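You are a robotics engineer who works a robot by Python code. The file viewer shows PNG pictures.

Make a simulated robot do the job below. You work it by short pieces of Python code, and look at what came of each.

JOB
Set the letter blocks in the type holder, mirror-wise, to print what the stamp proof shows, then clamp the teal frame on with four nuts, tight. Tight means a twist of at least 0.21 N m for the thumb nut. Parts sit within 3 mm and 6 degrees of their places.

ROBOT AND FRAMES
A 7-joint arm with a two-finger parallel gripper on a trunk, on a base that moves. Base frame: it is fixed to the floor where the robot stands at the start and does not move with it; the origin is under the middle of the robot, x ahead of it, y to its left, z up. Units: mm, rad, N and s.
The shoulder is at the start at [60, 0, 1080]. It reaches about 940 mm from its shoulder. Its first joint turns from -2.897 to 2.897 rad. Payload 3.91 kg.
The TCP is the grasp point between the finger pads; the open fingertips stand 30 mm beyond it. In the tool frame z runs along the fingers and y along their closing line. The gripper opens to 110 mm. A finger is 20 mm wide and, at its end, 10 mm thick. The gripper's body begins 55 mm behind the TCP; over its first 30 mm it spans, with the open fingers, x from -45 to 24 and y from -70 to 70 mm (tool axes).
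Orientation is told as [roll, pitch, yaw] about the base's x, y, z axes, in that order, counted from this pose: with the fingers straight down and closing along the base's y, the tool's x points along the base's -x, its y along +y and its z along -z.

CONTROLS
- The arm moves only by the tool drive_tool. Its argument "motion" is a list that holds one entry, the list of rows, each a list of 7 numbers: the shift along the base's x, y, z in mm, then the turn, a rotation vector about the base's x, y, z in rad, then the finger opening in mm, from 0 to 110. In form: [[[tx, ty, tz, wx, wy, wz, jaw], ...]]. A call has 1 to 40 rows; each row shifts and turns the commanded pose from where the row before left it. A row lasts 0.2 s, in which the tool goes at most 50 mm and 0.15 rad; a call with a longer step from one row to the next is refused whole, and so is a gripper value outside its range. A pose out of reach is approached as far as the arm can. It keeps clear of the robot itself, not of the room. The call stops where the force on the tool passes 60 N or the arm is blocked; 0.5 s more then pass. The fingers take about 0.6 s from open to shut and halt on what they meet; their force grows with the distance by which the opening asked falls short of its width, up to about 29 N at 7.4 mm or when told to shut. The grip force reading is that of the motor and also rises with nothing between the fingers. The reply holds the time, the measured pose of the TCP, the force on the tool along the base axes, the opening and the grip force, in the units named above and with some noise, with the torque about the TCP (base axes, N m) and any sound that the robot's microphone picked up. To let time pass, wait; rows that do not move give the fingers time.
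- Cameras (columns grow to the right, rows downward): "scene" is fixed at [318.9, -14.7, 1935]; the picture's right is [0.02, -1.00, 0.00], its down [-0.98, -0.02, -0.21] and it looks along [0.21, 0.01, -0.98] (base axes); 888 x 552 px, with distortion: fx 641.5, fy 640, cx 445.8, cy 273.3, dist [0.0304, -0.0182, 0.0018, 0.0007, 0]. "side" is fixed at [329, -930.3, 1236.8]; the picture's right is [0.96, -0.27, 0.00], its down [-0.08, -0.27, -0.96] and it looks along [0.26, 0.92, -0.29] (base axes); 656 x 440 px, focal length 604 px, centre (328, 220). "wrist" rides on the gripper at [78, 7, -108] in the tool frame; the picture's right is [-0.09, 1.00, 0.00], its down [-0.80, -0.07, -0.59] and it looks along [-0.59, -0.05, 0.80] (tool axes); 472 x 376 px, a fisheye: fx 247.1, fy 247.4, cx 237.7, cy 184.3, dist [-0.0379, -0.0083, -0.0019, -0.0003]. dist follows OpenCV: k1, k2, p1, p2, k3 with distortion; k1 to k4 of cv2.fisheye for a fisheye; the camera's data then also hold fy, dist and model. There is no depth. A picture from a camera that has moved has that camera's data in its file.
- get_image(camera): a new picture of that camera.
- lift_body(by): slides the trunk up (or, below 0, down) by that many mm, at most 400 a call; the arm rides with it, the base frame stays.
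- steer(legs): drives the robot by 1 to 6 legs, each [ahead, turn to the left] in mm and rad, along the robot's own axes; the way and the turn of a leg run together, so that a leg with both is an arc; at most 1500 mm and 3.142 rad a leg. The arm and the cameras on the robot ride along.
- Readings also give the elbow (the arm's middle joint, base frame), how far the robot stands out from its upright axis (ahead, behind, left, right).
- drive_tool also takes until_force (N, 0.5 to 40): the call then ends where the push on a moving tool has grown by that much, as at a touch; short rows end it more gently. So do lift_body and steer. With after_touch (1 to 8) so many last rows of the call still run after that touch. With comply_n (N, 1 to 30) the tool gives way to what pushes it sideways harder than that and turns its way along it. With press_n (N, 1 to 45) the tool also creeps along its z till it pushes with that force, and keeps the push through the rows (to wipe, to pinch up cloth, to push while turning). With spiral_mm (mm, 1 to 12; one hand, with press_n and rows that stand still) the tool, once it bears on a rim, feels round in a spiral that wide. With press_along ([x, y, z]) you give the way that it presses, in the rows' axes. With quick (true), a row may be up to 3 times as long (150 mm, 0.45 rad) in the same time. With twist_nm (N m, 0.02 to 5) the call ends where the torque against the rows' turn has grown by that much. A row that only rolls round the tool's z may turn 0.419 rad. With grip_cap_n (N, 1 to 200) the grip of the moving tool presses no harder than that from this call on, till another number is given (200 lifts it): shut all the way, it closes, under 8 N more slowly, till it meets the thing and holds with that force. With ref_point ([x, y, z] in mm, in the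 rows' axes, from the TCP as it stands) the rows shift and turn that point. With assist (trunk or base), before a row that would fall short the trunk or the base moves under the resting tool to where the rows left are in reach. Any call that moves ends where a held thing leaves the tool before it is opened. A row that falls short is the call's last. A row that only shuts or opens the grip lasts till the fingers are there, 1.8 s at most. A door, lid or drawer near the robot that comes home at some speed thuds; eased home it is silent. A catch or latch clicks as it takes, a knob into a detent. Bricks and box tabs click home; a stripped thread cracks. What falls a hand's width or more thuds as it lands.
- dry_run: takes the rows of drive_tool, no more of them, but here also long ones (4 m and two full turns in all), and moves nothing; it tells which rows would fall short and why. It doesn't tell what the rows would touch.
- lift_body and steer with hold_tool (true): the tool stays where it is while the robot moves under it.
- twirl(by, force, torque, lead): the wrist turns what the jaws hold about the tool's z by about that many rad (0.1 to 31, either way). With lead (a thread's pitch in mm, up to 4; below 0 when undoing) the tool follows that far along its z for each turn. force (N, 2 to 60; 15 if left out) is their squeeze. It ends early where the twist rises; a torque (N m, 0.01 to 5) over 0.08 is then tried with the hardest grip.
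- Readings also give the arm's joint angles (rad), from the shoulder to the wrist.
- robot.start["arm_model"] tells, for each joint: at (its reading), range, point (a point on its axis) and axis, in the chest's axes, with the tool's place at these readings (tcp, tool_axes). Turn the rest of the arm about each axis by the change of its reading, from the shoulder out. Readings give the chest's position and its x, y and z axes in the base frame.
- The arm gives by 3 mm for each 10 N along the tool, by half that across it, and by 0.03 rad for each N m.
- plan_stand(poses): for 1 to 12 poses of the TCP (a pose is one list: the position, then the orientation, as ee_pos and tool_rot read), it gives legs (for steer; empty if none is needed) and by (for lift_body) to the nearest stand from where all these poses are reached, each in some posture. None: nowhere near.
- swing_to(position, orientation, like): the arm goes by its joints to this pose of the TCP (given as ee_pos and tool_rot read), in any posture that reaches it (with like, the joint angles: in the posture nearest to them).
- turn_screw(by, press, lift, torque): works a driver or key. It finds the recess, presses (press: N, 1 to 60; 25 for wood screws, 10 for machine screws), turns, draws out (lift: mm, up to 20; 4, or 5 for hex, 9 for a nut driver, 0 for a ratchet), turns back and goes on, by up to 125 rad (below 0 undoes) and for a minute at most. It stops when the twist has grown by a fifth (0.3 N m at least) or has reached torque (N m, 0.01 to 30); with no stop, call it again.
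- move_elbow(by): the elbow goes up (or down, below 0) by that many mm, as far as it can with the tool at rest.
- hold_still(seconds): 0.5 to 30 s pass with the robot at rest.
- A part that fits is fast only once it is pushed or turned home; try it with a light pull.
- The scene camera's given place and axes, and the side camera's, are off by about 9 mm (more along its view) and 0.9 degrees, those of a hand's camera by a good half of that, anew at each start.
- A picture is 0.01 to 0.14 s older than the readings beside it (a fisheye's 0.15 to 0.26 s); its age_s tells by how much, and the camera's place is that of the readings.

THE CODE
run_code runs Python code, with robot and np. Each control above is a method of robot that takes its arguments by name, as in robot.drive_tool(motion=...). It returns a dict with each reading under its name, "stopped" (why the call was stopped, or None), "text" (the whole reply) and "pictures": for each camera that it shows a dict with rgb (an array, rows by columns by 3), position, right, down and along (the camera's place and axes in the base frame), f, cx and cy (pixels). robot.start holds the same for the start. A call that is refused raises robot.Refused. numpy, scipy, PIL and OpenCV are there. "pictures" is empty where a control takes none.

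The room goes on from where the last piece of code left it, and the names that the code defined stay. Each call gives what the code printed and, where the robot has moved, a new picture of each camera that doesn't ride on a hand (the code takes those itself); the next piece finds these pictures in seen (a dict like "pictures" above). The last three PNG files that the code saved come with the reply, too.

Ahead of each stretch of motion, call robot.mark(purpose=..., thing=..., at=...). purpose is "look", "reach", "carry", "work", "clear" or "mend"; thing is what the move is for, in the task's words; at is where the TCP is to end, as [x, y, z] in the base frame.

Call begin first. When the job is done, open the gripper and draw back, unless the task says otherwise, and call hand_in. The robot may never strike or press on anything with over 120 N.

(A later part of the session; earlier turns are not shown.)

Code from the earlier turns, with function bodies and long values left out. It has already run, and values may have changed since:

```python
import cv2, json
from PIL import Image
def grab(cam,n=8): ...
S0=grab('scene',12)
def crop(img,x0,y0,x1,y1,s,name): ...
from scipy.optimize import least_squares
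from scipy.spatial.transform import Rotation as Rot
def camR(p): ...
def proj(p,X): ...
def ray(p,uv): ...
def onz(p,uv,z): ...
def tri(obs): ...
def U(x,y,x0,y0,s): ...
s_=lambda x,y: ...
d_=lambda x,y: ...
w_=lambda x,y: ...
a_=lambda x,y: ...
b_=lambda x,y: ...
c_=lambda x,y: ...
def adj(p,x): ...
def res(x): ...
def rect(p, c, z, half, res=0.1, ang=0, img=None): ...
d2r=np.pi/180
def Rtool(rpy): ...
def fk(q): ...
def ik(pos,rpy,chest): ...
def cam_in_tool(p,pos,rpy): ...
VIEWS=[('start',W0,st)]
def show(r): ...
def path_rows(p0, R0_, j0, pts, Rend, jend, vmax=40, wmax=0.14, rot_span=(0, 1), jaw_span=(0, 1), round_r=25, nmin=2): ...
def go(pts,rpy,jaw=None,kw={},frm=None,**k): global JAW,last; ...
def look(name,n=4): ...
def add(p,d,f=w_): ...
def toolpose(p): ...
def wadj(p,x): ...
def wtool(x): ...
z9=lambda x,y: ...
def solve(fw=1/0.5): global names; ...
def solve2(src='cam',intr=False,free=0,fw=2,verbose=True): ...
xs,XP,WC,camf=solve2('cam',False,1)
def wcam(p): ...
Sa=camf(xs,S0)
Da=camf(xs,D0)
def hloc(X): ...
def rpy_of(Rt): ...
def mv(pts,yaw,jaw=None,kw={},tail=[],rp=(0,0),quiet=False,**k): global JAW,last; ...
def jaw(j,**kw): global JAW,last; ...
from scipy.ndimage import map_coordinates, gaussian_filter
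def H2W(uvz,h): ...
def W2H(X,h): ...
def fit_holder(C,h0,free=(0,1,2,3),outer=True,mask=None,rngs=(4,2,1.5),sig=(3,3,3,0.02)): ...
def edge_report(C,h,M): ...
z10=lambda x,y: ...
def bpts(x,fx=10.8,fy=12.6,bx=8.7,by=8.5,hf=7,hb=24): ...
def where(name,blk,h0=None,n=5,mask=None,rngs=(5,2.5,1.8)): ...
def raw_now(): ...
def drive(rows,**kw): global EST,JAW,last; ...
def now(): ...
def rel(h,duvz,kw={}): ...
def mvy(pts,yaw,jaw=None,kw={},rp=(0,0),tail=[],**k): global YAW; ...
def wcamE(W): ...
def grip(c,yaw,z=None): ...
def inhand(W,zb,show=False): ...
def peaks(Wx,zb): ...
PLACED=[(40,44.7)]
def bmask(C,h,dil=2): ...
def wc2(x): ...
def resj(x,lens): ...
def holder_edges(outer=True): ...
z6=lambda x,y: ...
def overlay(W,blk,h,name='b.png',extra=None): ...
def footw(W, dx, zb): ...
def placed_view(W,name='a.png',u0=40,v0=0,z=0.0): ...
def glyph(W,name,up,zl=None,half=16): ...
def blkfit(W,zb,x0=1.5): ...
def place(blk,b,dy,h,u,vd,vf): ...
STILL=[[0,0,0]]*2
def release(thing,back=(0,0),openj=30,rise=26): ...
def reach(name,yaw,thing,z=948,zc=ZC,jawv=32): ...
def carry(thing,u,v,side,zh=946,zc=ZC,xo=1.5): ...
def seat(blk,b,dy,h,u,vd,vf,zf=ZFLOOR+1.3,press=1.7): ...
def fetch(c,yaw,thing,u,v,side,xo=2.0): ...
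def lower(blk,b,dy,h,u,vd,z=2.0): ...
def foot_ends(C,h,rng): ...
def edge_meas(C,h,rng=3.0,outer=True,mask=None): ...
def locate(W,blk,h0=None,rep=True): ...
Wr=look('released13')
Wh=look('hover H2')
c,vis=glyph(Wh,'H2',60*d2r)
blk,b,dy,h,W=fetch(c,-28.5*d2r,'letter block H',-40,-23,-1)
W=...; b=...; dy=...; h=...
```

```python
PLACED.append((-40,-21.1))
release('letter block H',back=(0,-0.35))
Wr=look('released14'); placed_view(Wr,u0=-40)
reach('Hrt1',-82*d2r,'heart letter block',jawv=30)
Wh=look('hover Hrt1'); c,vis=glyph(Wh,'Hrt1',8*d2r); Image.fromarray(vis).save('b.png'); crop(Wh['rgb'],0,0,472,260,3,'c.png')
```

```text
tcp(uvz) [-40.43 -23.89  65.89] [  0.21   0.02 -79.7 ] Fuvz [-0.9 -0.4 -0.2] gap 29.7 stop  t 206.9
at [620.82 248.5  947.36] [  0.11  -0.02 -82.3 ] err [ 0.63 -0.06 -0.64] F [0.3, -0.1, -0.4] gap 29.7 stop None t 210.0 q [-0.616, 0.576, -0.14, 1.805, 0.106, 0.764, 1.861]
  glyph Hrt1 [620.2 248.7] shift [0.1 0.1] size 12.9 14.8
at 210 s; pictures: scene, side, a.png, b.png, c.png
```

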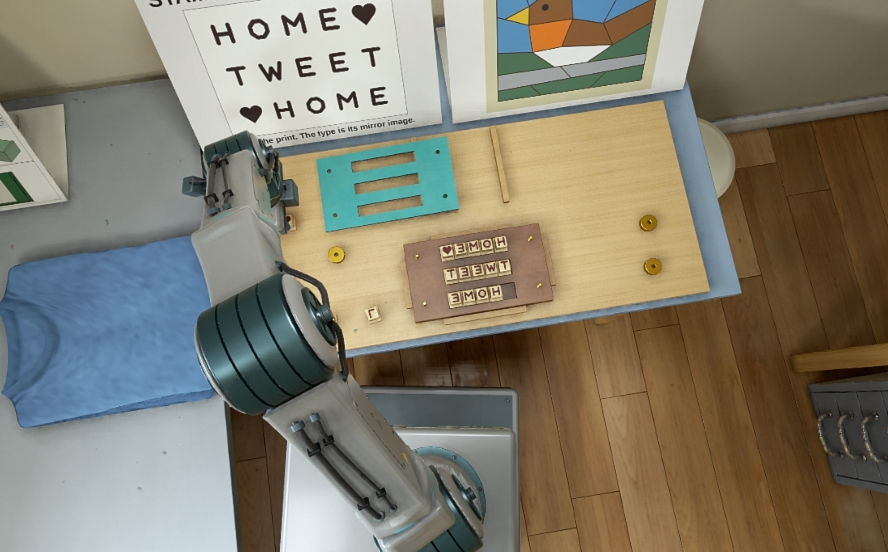

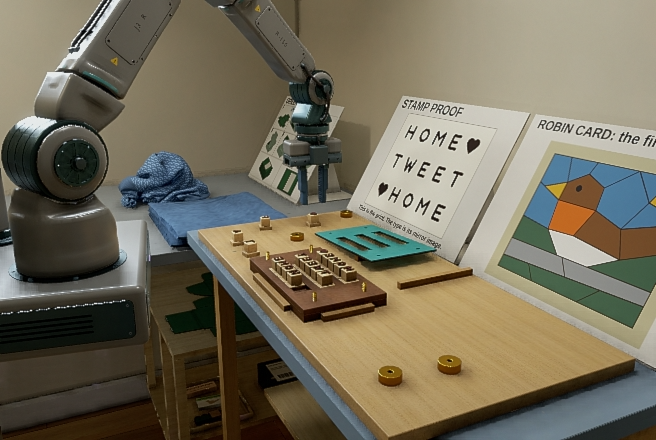

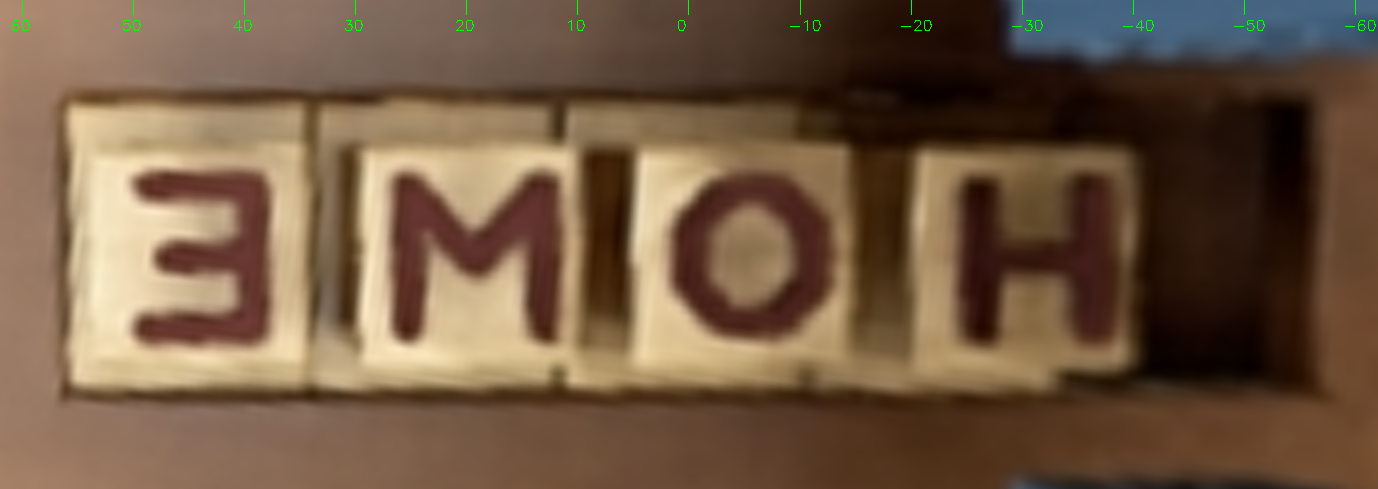

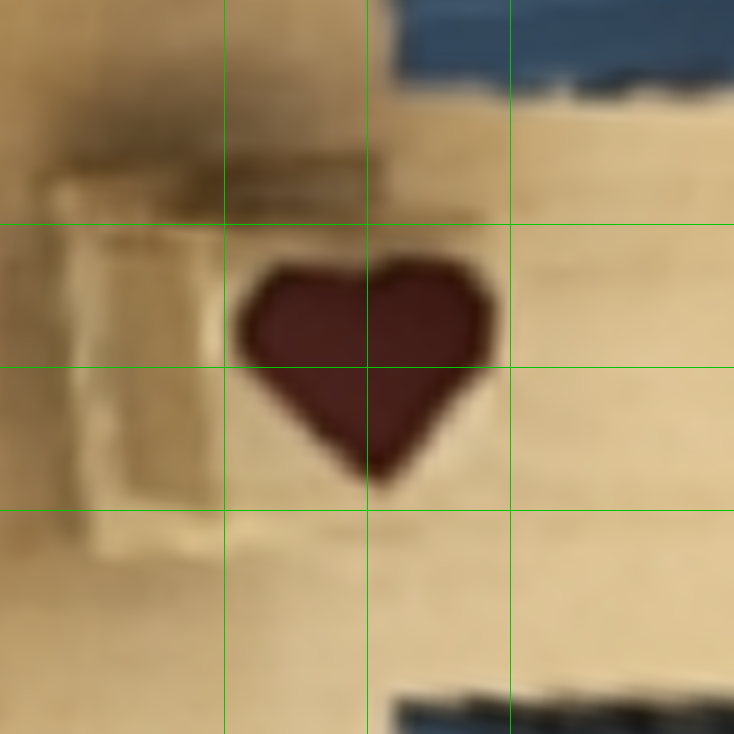

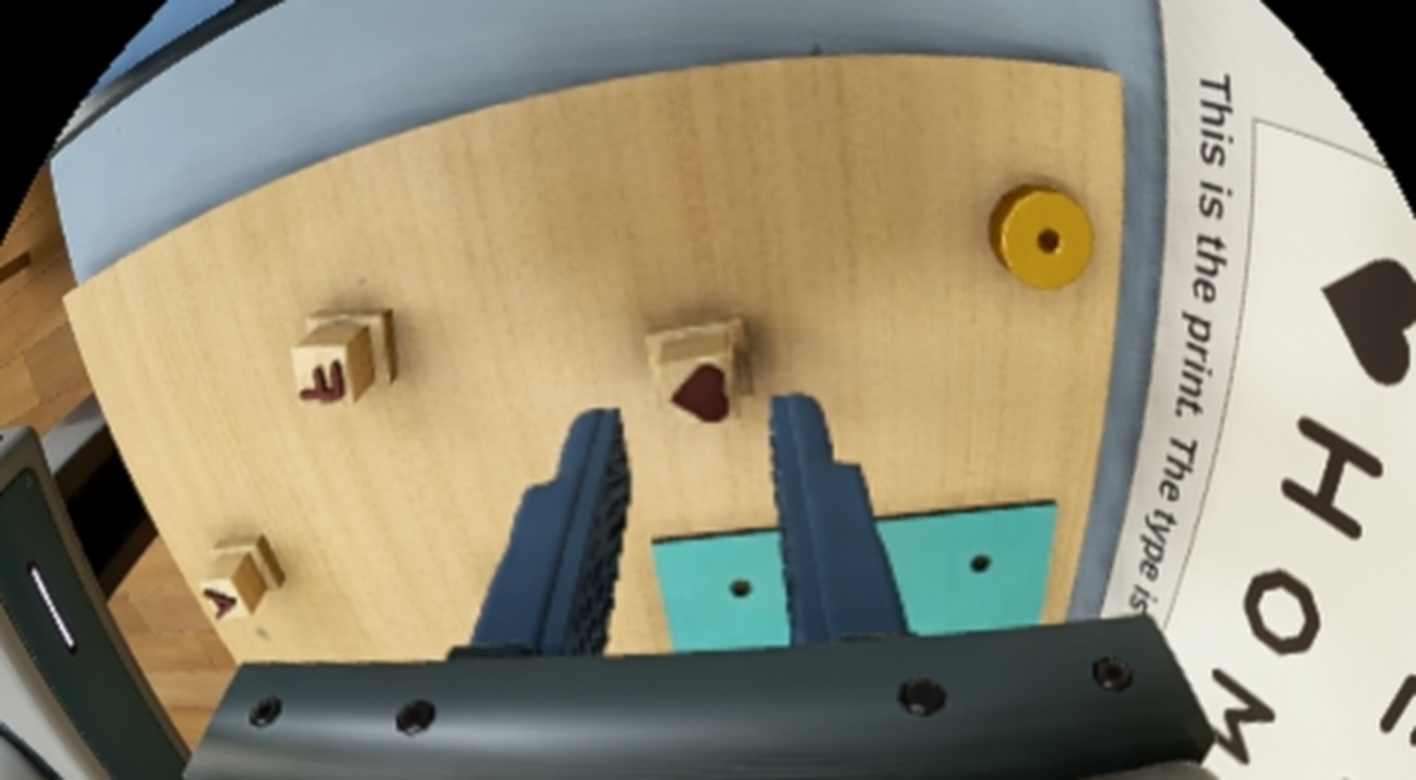

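```python
PLACED[-1]=(-40,-22.2)
blk,b,dy,h,W=fetch(c,-78.5*d2r,'heart letter block',-40,-45,-1)
if abs(b[0]+40)<3.5 and abs(b[1]+45)<3.5 and -0.5<blk[0]<5:
    b,dy,h,W=lower(blk,b,dy,h,-39.72,-44.7); overlay(W,blk,h,'b.png')
```

```text
at [620.98 244.98 911.99] [  0.16  -0.05 -78.53] err [ 0.03 -0.26 -0.01] F [-0.7, -0.1, -0.4] gap 16.9 stop None t 211.6 q [-0.593, 0.634, -0.117, 1.827, 0.106, 0.684, 1.787]
  in hand x 0.55 foot width 26.5 y -1.14 z 47.0
at [ 509.32 -124.84  954.31] [ -0.03  -0.15 -79.5 ] err [-0.42  0.21  0.31] F [-0.2, 1.1, 0.0] gap 16.9 stop None t 214.7 q [0.082, 0.276, -0.304, 2.318, 0.147, 0.564, 0.887]
  in hand x 2.55 foot width 26.15 y -0.8 z 47.0
  holder [537.97 -71.93 883.5 ] 10.42 165 0.13 block uvz [-39.32 -43.31  24.36] yaw 0.05
{12: (84, 0.01), 13: (51, -0.01), 15: (30, 0.0)}
  tcp(uvz) [-40.89 -47.9   48.62] [ -0.01  -0.16 -79.41] Fuvz [-0.7 -0.1 -0.1] gap 16.9 stop  t 216.0
  holder [538.73 -71.47 883.13] 10.5 159 0.14 block uvz [-39.61 -44.29   1.65] yaw 0.14
{12: (83, 0.02), 13: (46, 0.0), 15: (30, -0.03)}
at 216 s; pictures: scene, side, a.png, c.png, b.png
```

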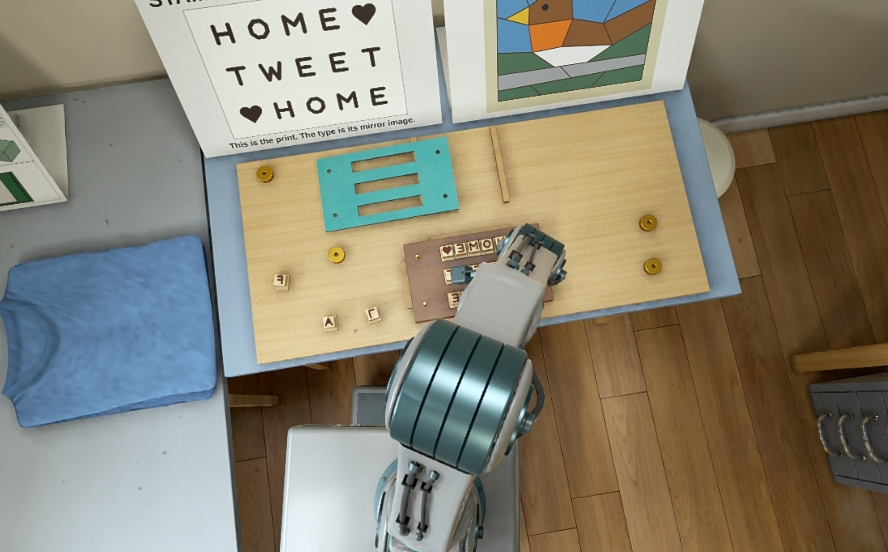

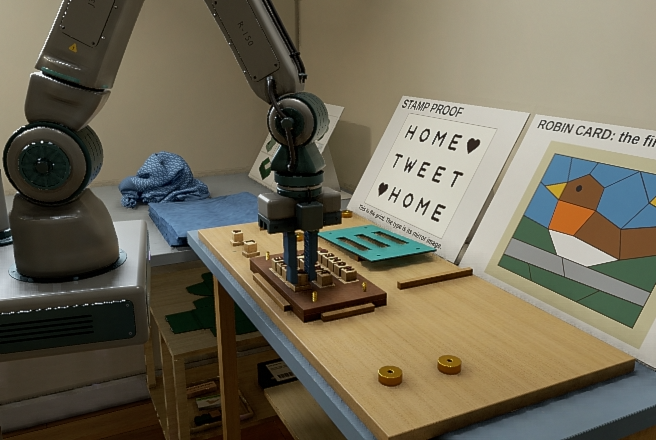

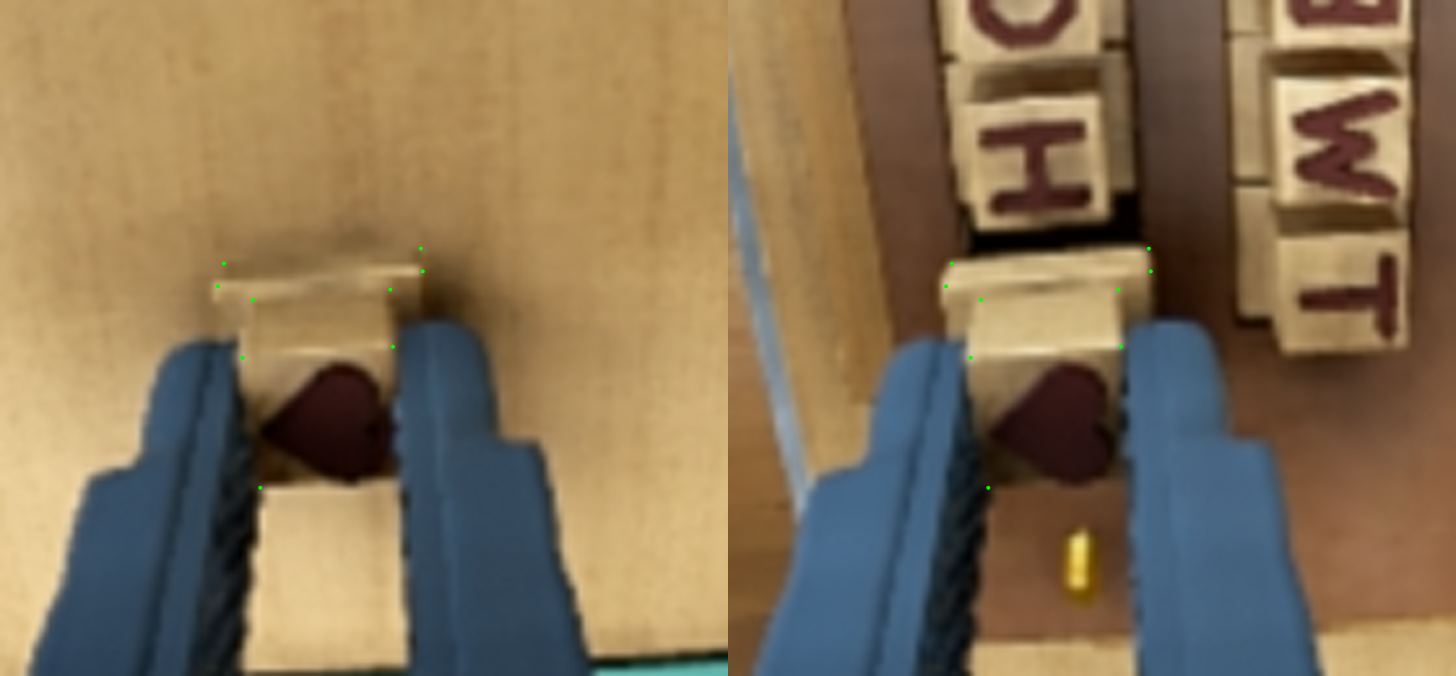

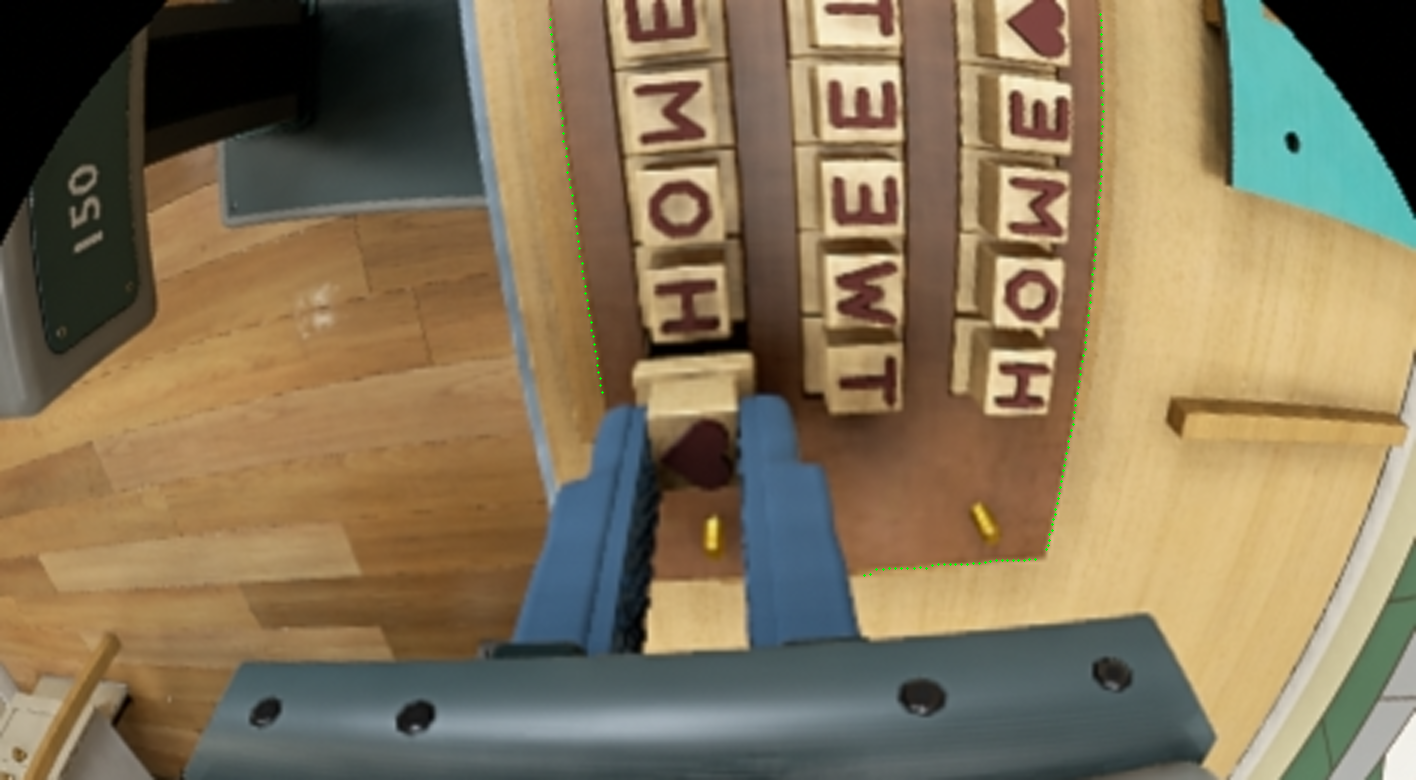

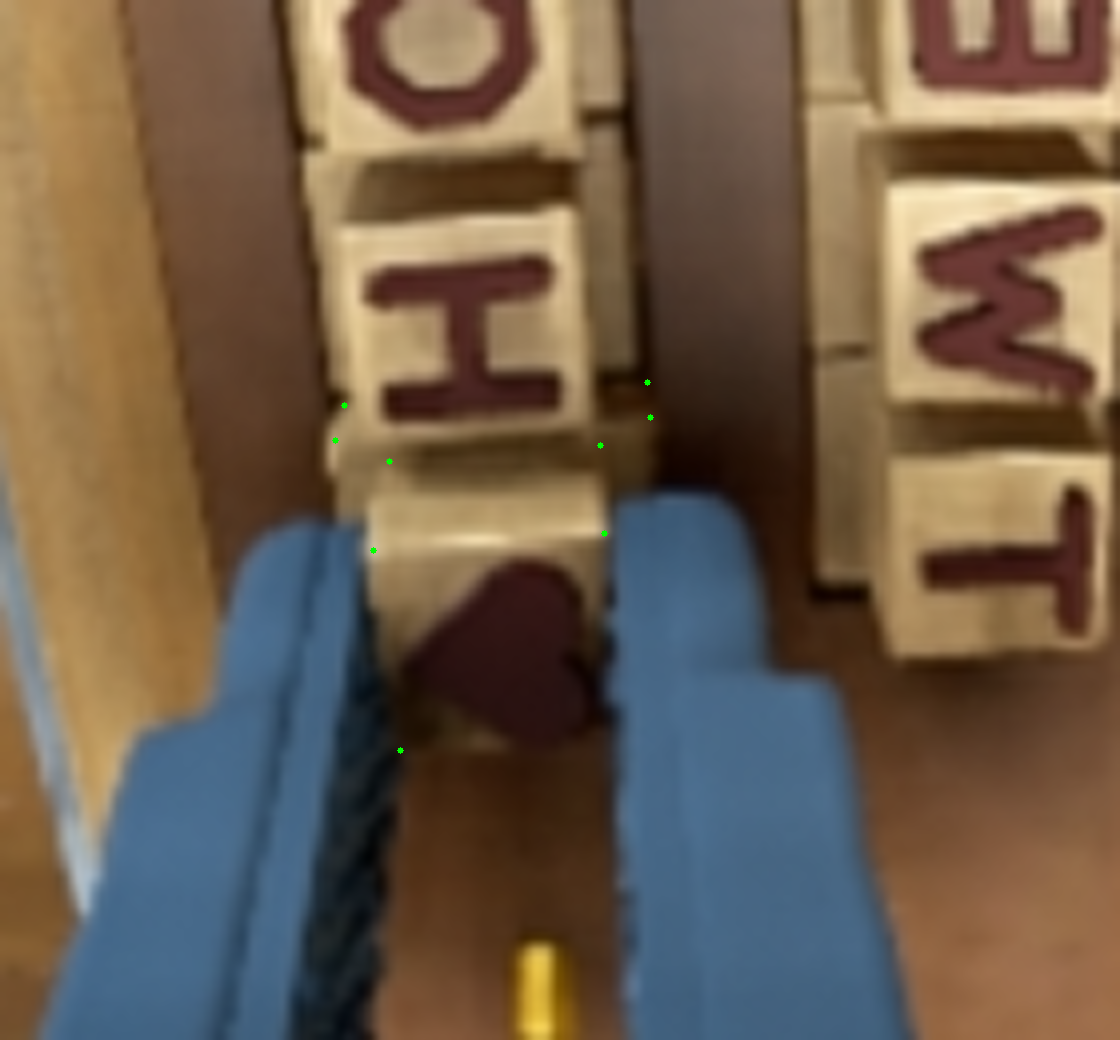

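```python
b,dy,h,W,r=seat(blk,b,dy,h,-39.7,-44.7,-44.7,press=1.8); overlay(W,blk,h)
```

```text
tcp(uvz) [-40.67 -48.27  39.18] [  0.09  -0.11 -79.48] Fuvz [-0.2  0.7  3.8] gap 16.9 stop  t 218.2
  holder [540.08 -70.99 884.5 ] 10.43 129 0.12 block uvz [-39.72 -46.18  -7.29] yaw 0.07
{12: (82, 0.02), 13: (44, 0.01), 15: (3, -0.05)}
at 218 s; pictures: scene, side, b.png
```

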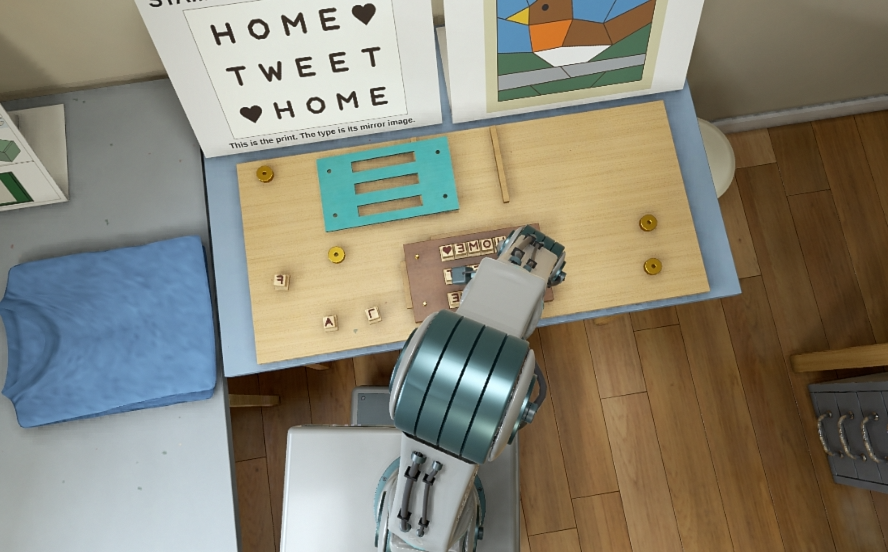

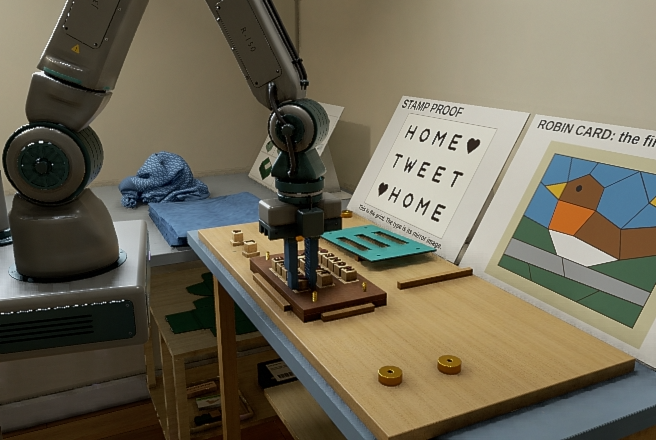

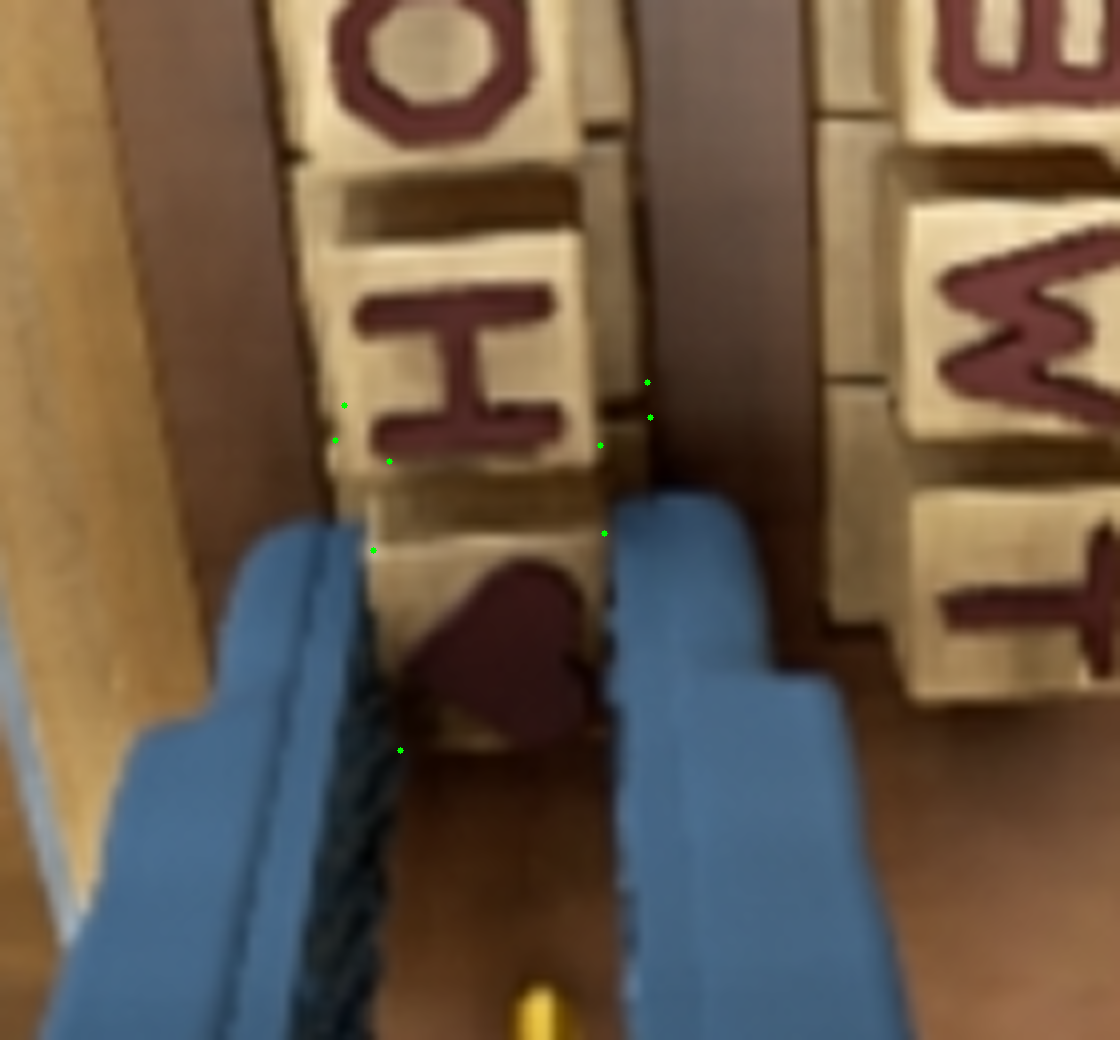

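```python
PLACED.append((-40,-45.2))
release('heart letter block')
Wr=look('released15'); 
V={n:p for n,p,r in VIEWS}
Sn=grab('scene',8); Dn=grab('side',8)
# rough frame pose from the first adjustment
fp=np.array([XP[k] for k in('fNL','fNR','fFR','fFL')]); fc=fp.mean(0); ev=(fp[0]+fp[3]-fp[1]-fp[2]); ev/=np.linalg.norm(ev); eu=(fp[2]+fp[3]-fp[0]-fp[1]); eu-=ev*(eu@ev); eu/=np.linalg.norm(eu); ez=np.cross(eu,ev)
print(fc,eu,ev,np.arctan2(eu[1],eu[0])/d2r,np.arcsin(ev[2])/d2r)
def rect3(C,c,eu,ev,hu,hv,res,img):
    a=np.arange(hu,-hu,-res)-res/2; b=np.arange(hv,-hv,-res)-res/2; A,B=np.meshgrid(a,b,indexing='ij')
    X=c+A[...,None]*eu+B[...,None]*ev; uv=proj(C,X.reshape(-1,3)).reshape(A.shape+(2,)).astype(np.float32)
    return cv2.remap(img,uv[...,0],uv[...,1],cv2.INTER_CUBIC)
Image.fromarray(rect3(Sa,fc,eu,ev,75,125,0.18,S0['rgb'])).save('a.png')
Image.fromarray(rect3(wcam(V['hover T1']),fc,eu,ev,75,125,0.18,V['hover T1']['rgb'])).save('b.png')
crop(Dn['rgb'],305,215,445,275,10,'c.png')
```

```text
tcp(uvz) [-40.47 -48.58  65.08] [ -0.02  -0.16 -79.43] Fuvz [ 1.  -0.5 -0.7] gap 30.1 stop  t 220.2
[693.18348078  85.57231921 876.1275548 ] [0.98296465 0.18367763 0.00655905] [-0.18277074  0.98062746 -0.07046022] 10.584275456062013 -4.040420904980144
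at 220 s; pictures: scene, side, a.png, b.png, c.png
```

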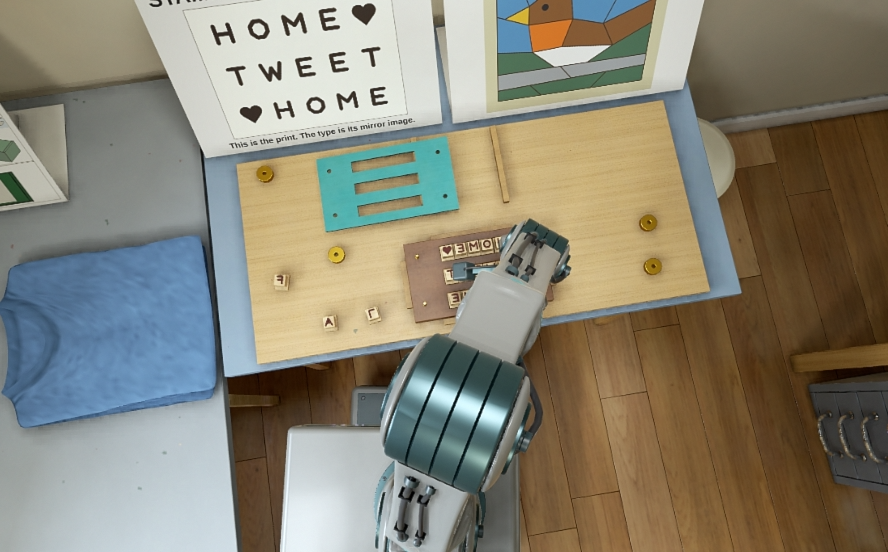

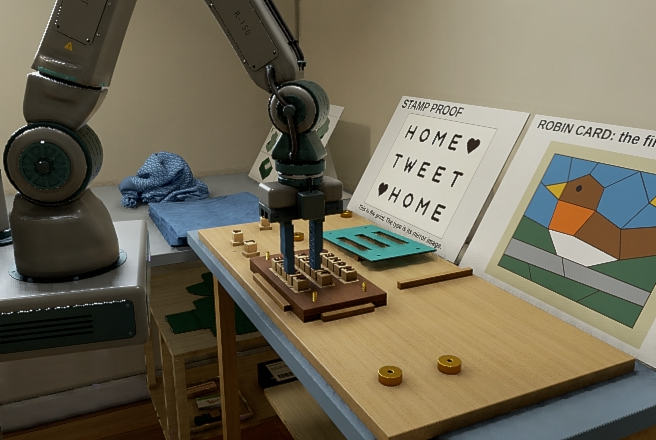

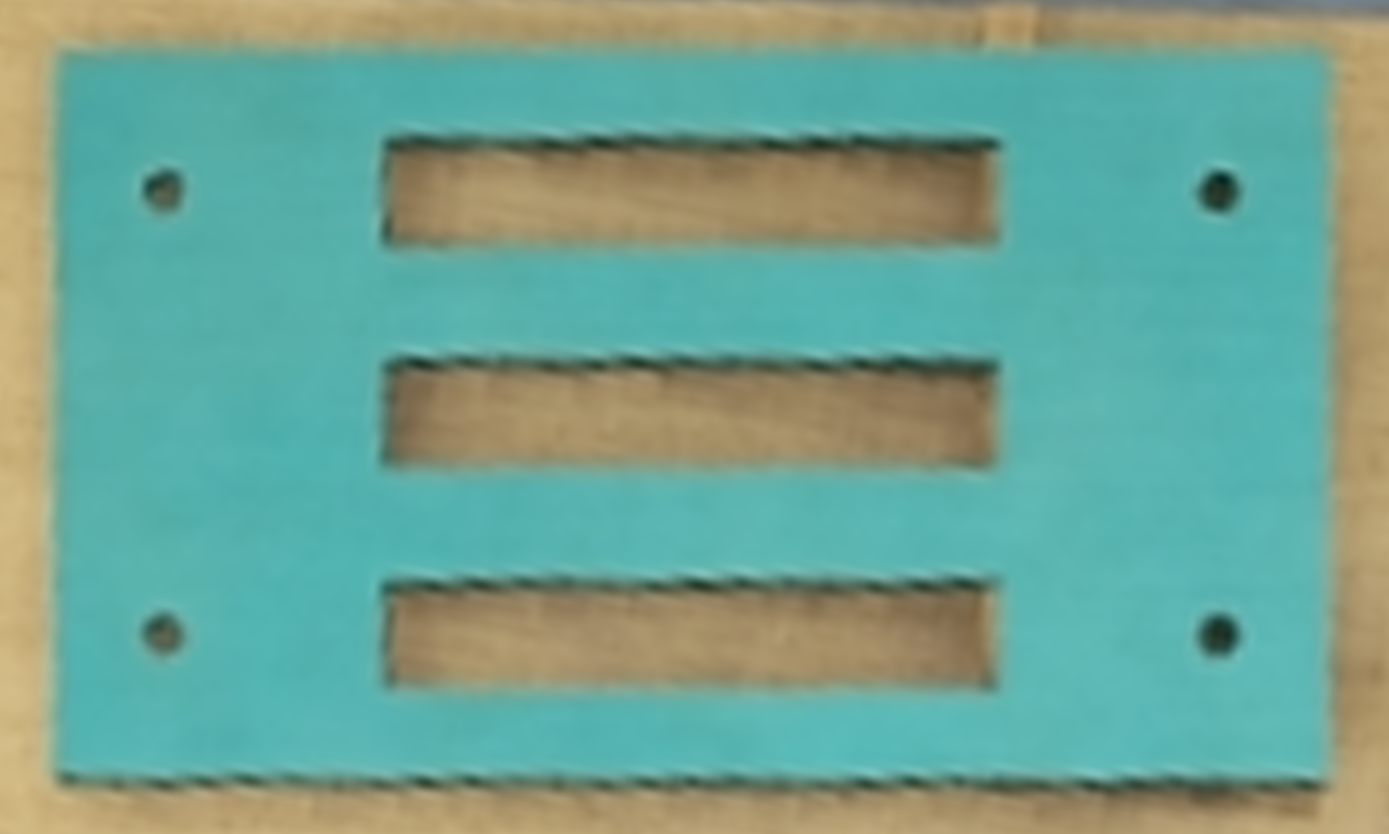

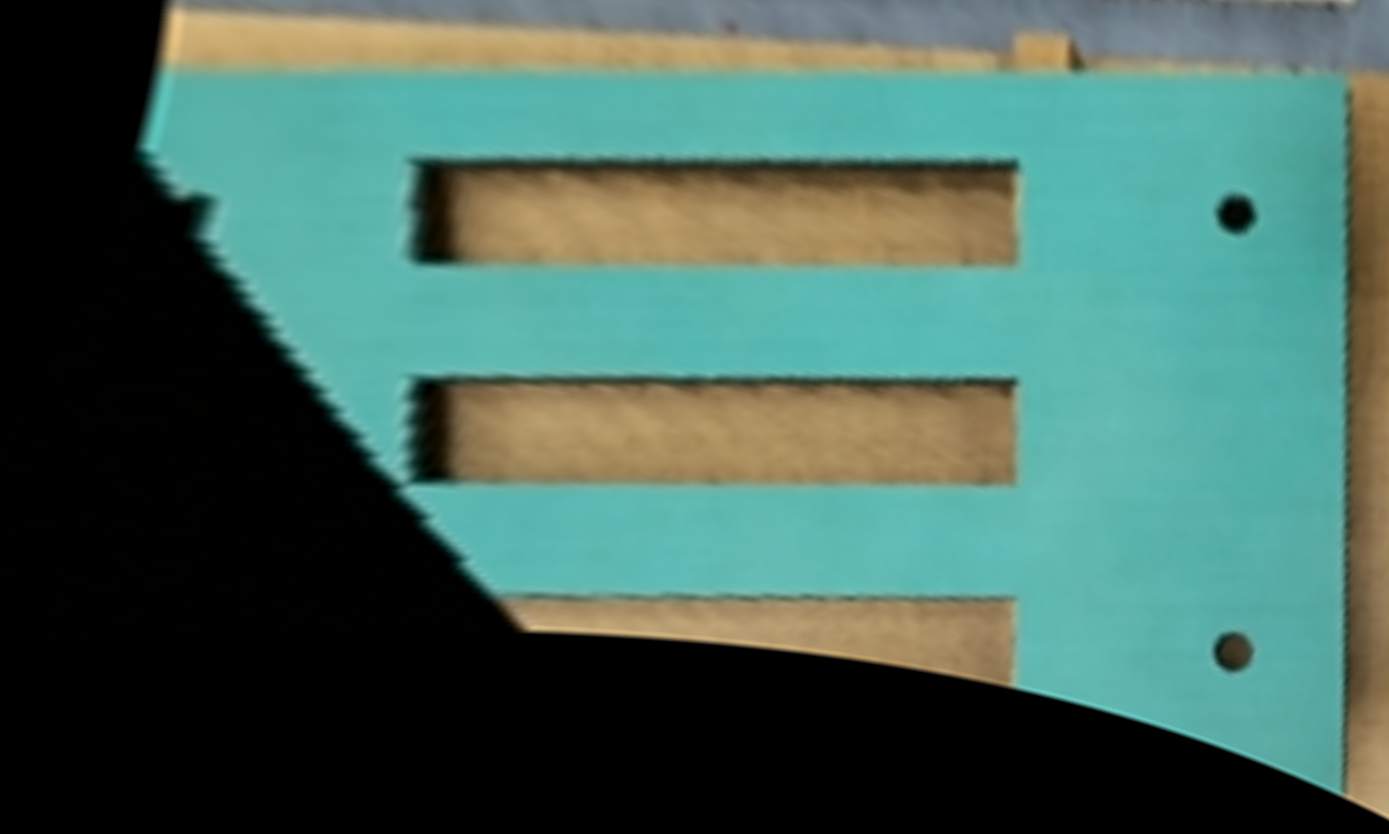

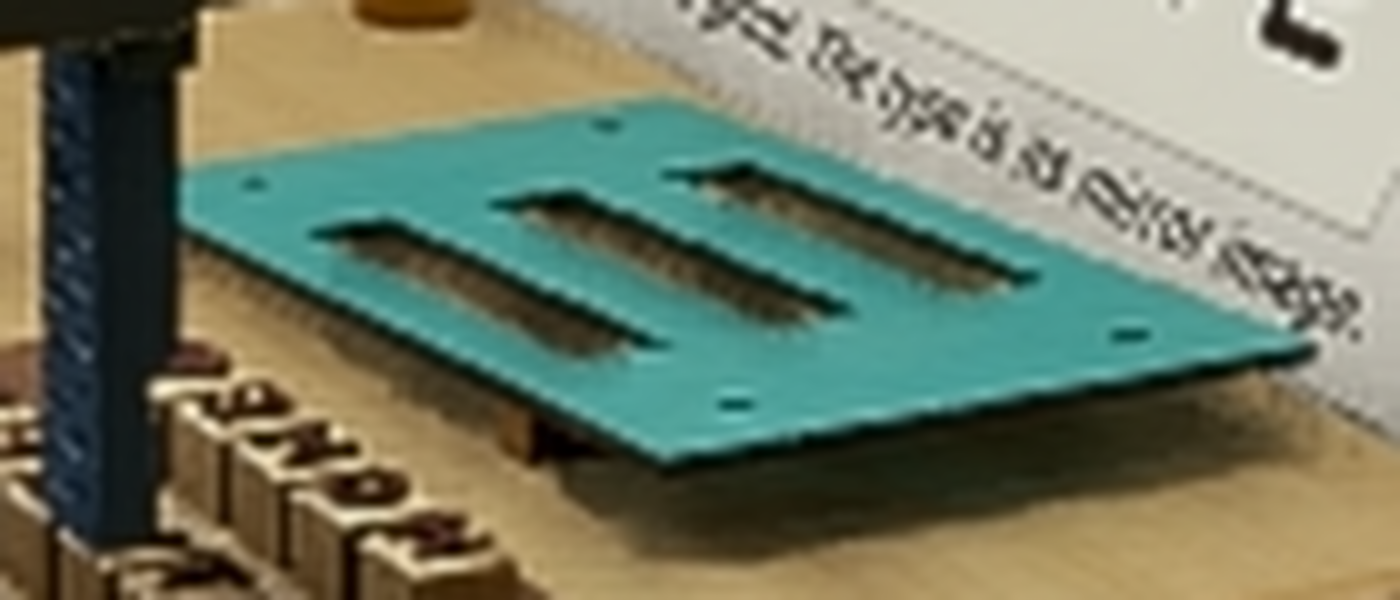

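```python
HP=[p for n,p,r in VIEWS if n=='hover place']
ordr=['O1','H1','T2','E2','E3','W','T1','E4','M2','O2','H2','Hrt1']; HV=dict(zip(ordr,HP)); print(len(HP))
HV.update({'h1':V['hover1'],'hW':V['hover W'],'hE2':V['hover E2'],'hM1':V['hover M1']})
allplaced=list(PLACED); npl=dict(O1=3,H1=4,T2=5,E2=6,E3=7,W=8,T1=9,E4=10,M2=11,O2=12,H2=13,Hrt1=14,h1=0,hW=8,hE2=6,hM1=2)
def hcam(W,n):
    global PLACED
    PLACED=allplaced[:n]; C=wcam(W); h0=np.array([539.7,-72,883.5,10.5*d2r])
    h,k,e,M=fit_holder(C,h0,rngs=(5,3,2.5,1.8),sig=(6,6,4,0.03),mask=bmask(C,h0)); PLACED=allplaced
    Rz=Rot.from_rotvec([0,0,-h[3]]).as_matrix(); Q=dict(C); Q['position']=W2H(C['position'],h)[0]; Q['right'],Q['down'],Q['along']=camR(C)@Rz.T
    return Q,h
HC={}
for k in HV:
    HC[k],hh=hcam(HV[k],npl[k]); print(k,hh[:3].round(1),round(hh[3]/d2r,2),HC[k]['position'].round(1))
ST={'NL':dict(E2=(484,112),E4=(683,174),M2=(668,76),h1=(1013,573)),'FL':dict(E2=(858,75),E4=(1038,177),M2=(1033,79),h1=(726,590)),
 'NR':dict(H2=(714,612),Hrt1=(712,549),hW=(1179,172),hE2=(1367,296)),'FR':dict(E3=(468,35),H2=(979,595),Hrt1=(992,537),hW=(1150,454),hE2=(1184,326))}
for k,o in ST.items():
    X,e=tri([(HC[n],w_(*uv)) for n,uv in o.items()]); print(k,X.round(2),e)
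# fingertip height from the side camera
p,a=now(); Rt=Rtool(a)
for zt in(30,34,38):
    pts=[p+Rt@np.array([x_,y_,zt]) for x_ in(-8,12) for y_ in(15,25)]
    print(zt,((proj(Da,pts)-[280,230]+0.5)*14).round().tolist())
crop(Dn['rgb'],280,230,360,310,14,'a.png')
```

```text
12
O1 [540.3 -71.5 883.3] 10.39 [ 29.5 -95.9 169.8]
H1 [538.5 -70.4 882.7] 10.46 [  29.1 -120.1  168.7]
T2 [538.9 -70.  884.1] 10.45 [-11.6 -30.8 169.9]
E2 [540.2 -73.6 883.5] 10.58 [ 11.   95.8 177.2]
E3 [538.8 -70.4 883.2] 10.6 [-11.6 -76.2 176.3]
W [539.5 -73.3 883.5] 10.61 [ 11.   49.8 178. ]
T1 [538.6 -72.1 883.6] 10.63 [ 11.6  28.5 177.9]
E4 [540.1 -72.2 884. ] 10.55 [-30.  115.8 176.3]
M2 [539.6 -73.5 883.6] 10.44 [-29.7  93.5 176.5]
O2 [538.7 -72.6 882.5] 10.42 [-29.8  72.2 178.7]
H2 [538.3 -72.4 884.8] 10.45 [-29.4  50.5 176.8]
Hrt1 [538.  -71.9 883.5] 10.42 [-29.2  29.8 177.5]
h1 [539.5 -71.4 882.8] 10.18 [ 32.7 -32.3 164. ]
hW [539.1 -72.3 884.3] 10.58 [ -60.6 -202.   170.7]
hE2 [536.8 -69.8 882.4] 10.59 [ 140.2 -176.9  172.5]
hM1 [538.4 -70.1 878.3] 10.63 [135.1 -91.3 174.3]
NL [-40.01  95.13  14.42] [array([0.4, 0.3]), array([-0.1, -0.3]), array([-0., -0.]), array([0.2, 0.1])]
FL [40.08 95.09 14.2 ] [array([-0.2,  0.3]), array([-0. , -0.5]), array([-0. ,  0.3]), array([-0.2,  0.2])]
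NR [-40.36 -95.01  12.76] [array([ 0.2, -0.2]), array([0.3, 0.5]), array([-0.3, -0.8]), array([-0.1,  0.5])]
FR [ 40.42 -95.32  12.95] [array([ 0.9, -0.4]), array([-0.2,  0.4]), array([-0. , -0.4]), array([-0.3,  0.6]), array([-0.2,  0.5])]
30 [[449.0, 535.0], [536.0, 520.0], [372.0, 475.0], [458.0, 460.0]]
34 [[449.0, 571.0], [537.0, 556.0], [372.0, 510.0], [458.0, 496.0]]
38 [[450.0, 607.0], [537.0, 592.0], [373.0, 546.0], [459.0, 531.0]]
at 220 s; pictures: a.png
```

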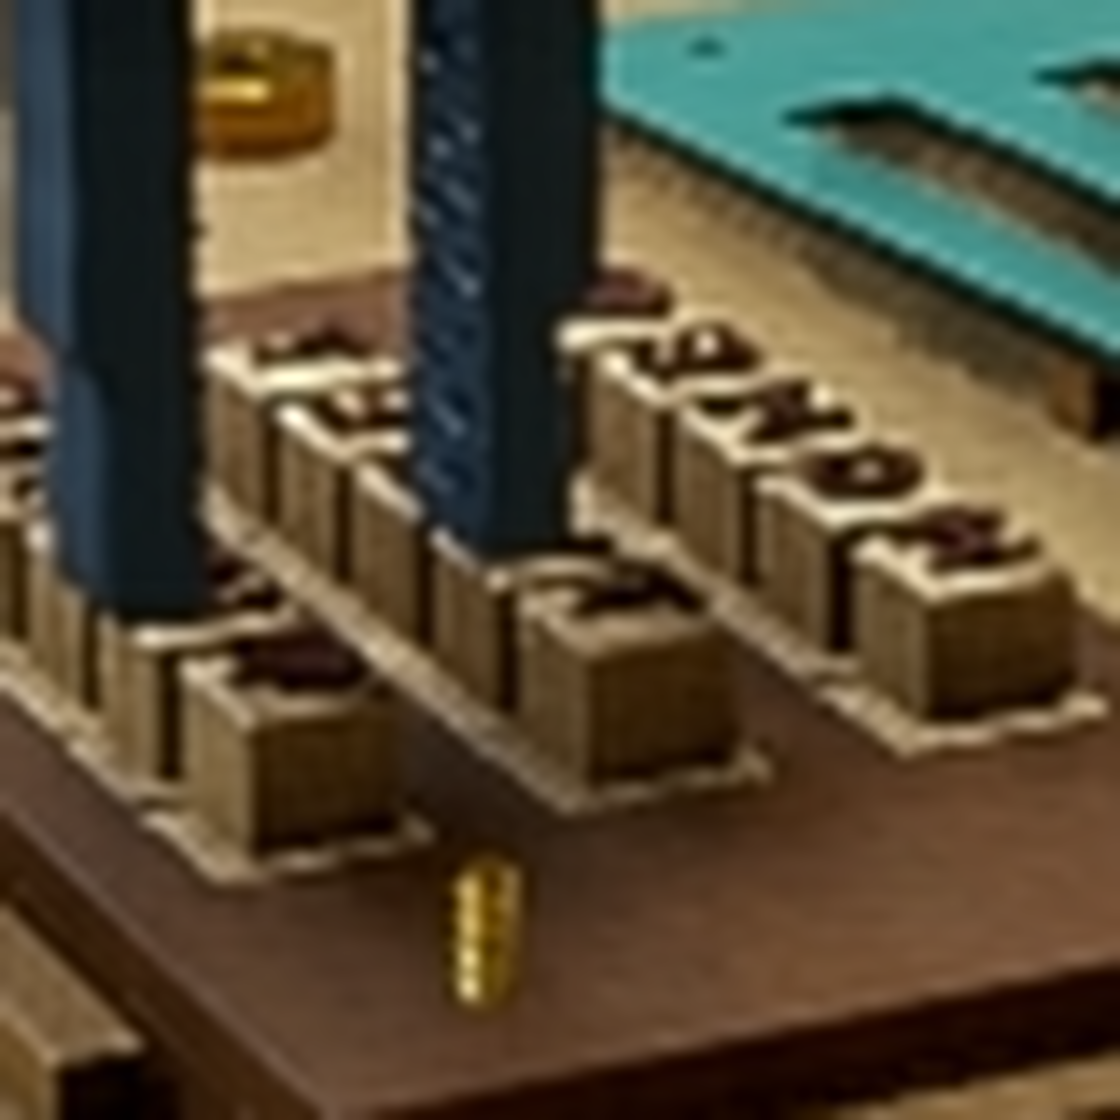

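```python
SU,SV=9.7,55.25
def frame_edges():
    E=[]
    for cu in(40,0,-40):
        E+=[((cu+SU,-SV+2),(cu+SU,SV-2),(-1,0)),((cu-SU,-SV+2),(cu-SU,SV-2),(1,0)),((cu-SU+2,SV),(cu+SU-2,SV),(0,-1)),((cu-SU+2,-SV),(cu+SU-2,-SV),(0,1))]
    E+=[((FU,-112),(FU,112),(1,0)),((-FU,-112),(-FU,112),(-1,0)),((-63,FV),(63,FV),(0,1)),((-63,-FV),(63,-FV),(0,-1))]
    return E
FU,FV=66.3,115.3
def F2W(uv,f):
    a=np.atleast_2d(np.array(uv,float)); a=np.c_[a,np.zeros(len(a))] if a.shape[1]==2 else a
    return Rot.from_euler('xyz',f[3:]).apply(a)+f[:3]
def frame_meas(C,f,rng):
    img=C['f32']; g=img[...,2]+0.5*img[...,1]-0.8*img[...,0]; R_,G_,B_=img[...,0],img[...,1],img[...,2]
    teal=(G_>R_*1.3)&(G_>B_*0.93)&(G_>50); fing=(B_>G_*1.12)&(B_>R_*1.3)|((img.sum(2)<150)&(B_>R_*1.1)); fing=cv2.erode(fing.astype(np.uint8),np.ones((3,3),np.uint8)); fing=cv2.dilate(fing,np.ones((4,4),np.uint8))>0
    out=[]; t=np.arange(-rng-1,rng+1.01,0.1)
    for ei,(a,b,n) in enumerate(frame_edges()):
        a,b,n=map(np.array,(a,b,n)); L=np.linalg.norm(b-a); pts=a+np.outer(np.linspace(0,1,int(L/2)+1),b-a)
        uv=proj(C,F2W(pts,f)); tg=proj(C,F2W(pts+(b-a)/L*0.1,f))-uv; nn=proj(C,F2W(pts+n*0.1,f))-uv
        N=np.stack([-tg[:,1],tg[:,0]],1); N/=np.linalg.norm(N,axis=1,keepdims=True); N*=np.sign((N*nn).sum(1))[:,None]
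        H_,W_=g.shape
        for P_,q,Nn in zip(pts,uv,N):
            if not(6<q[0]<W_-7 and 4<q[1]<H_-5): continue
            if C.get('model')=='fisheye' and (q[1]>216-(q[0]-80)*0.05-3 and 62<q[0]<410 or np.hypot(q[0]-237.7,q[1]-184.3)>250): continue
            xs_=q[0]+t*Nn[0]; ys_=q[1]+t*Nn[1]; ii=(np.round(ys_).astype(int).clip(0,H_-1),np.round(xs_).astype(int).clip(0,W_-1))
            if not teal[ii][:5].all() or fing[ii].any(): continue
            pr=map_coordinates(g,[ys_,xs_],order=1); d=-(pr[10:]-pr[:-10]); tt=t[5:-5]; k=np.argmax(d)
            if k<3 or k>len(d)-4 or d[k]<0.15*pr[0]: continue
            w=np.clip(d-0.5*d[k],0,None)*(abs(tt-tt[k])<1.5); out.append((P_,q+Nn*(w@tt/w.sum()),Nn,ei))
    return out
def fit_frame(C,f0,rngs=(7,4,2.5,2),sig=(6,6,4,0.03,0.02,0.03),rep=True):
    f=np.array(f0,float)
    for rng in rngs:
        M=frame_meas(C,f,rng); Pp=np.array([m[0] for m in M]); q=np.array([m[1] for m in M]); N=np.array([m[2] for m in M])
        s=least_squares(lambda x:np.r_[((proj(C,F2W(Pp,x))-q)*N).sum(1)/0.25,(x-f0)/np.array(sig)],f,loss='soft_l1',x_scale=[1,1,1,.01,.01,.01]); f=s.x
    if rep:
        o={}
        for m,e in zip(M,s.fun): o.setdefault(m[3],[]).append(-e*0.25)
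        print('  frame',f[:3].round(2),(f[3:]/d2r).round(2),len(M),{k:(len(v),round(float(np.median(v)),2)) for k,v in o.items()})
    return f,M
F0=np.array([691,83,876.5,-4*d2r,0,10.5*d2r])
f,M=fit_frame(wcam(V['hover T1']),F0)
tg=F2W([0,-42],f)[0]
robot.mark(purpose='reach',thing='teal frame',at=[tg[0],tg[1],909])
p,a=now()
mvy([[p[0]+10,p[1]+10,962],[tg[0],tg[1],962],[tg[0],tg[1],940]],f[5]-np.pi/2,69,tail=[[0,0,0,0,0,0,69]]*3,jaw_span=(0.1,0.8))
Wf=look('hover frame',6); f,M=fit_frame(wcamE(Wf),f)
def draw(W,M,name):
    im=cv2.resize(W['rgb'][:260],None,fx=3,fy=3,interpolation=cv2.INTER_CUBIC)
    for m in M: cv2.circle(im,tuple(np.round(m[1]*3+1).astype(int)),1,(255,0,0),-1)
    Image.fromarray(im).save(name)
draw(Wf,M,'a.png')
```

```text
frame [691.8   83.77 873.58] [-3.84  0.32 10.37] 432 {0: (54, -0.12), 1: (54, -0.05), 2: (8, -0.05), 3: (8, 0.24), 4: (54, -0.08), 5: (46, -0.23), 7: (8, -0.02), 8: (37, -0.15), 11: (5, -0.01), 12: (95, -0.04), 15: (63, 0.02)}
at [699.88  42.93 940.18] [ -0.2   -0.02 -79.62] err [0.53 0.38 0.18] F [-0.1, 0.4, 0.5] gap 69.2 stop None t 222.7 q [-0.246, 0.632, -0.22, 1.738, 0.182, 0.794, 1.33]
  frame [690.98  83.16 877.03] [-3.86  0.07 10.34] 456 {0: (47, -0.34), 1: (52, -0.14), 3: (4, 0.1), 4: (52, -0.18), 5: (54, -0.19), 7: (8, -0.14), 8: (54, -0.05), 9: (49, -0.16), 10: (8, -0.29), 11: (5, -0.3), 12: (59, -0.15), 13: (64, -0.15)}
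at 223 s; pictures: scene, side, a.png
```

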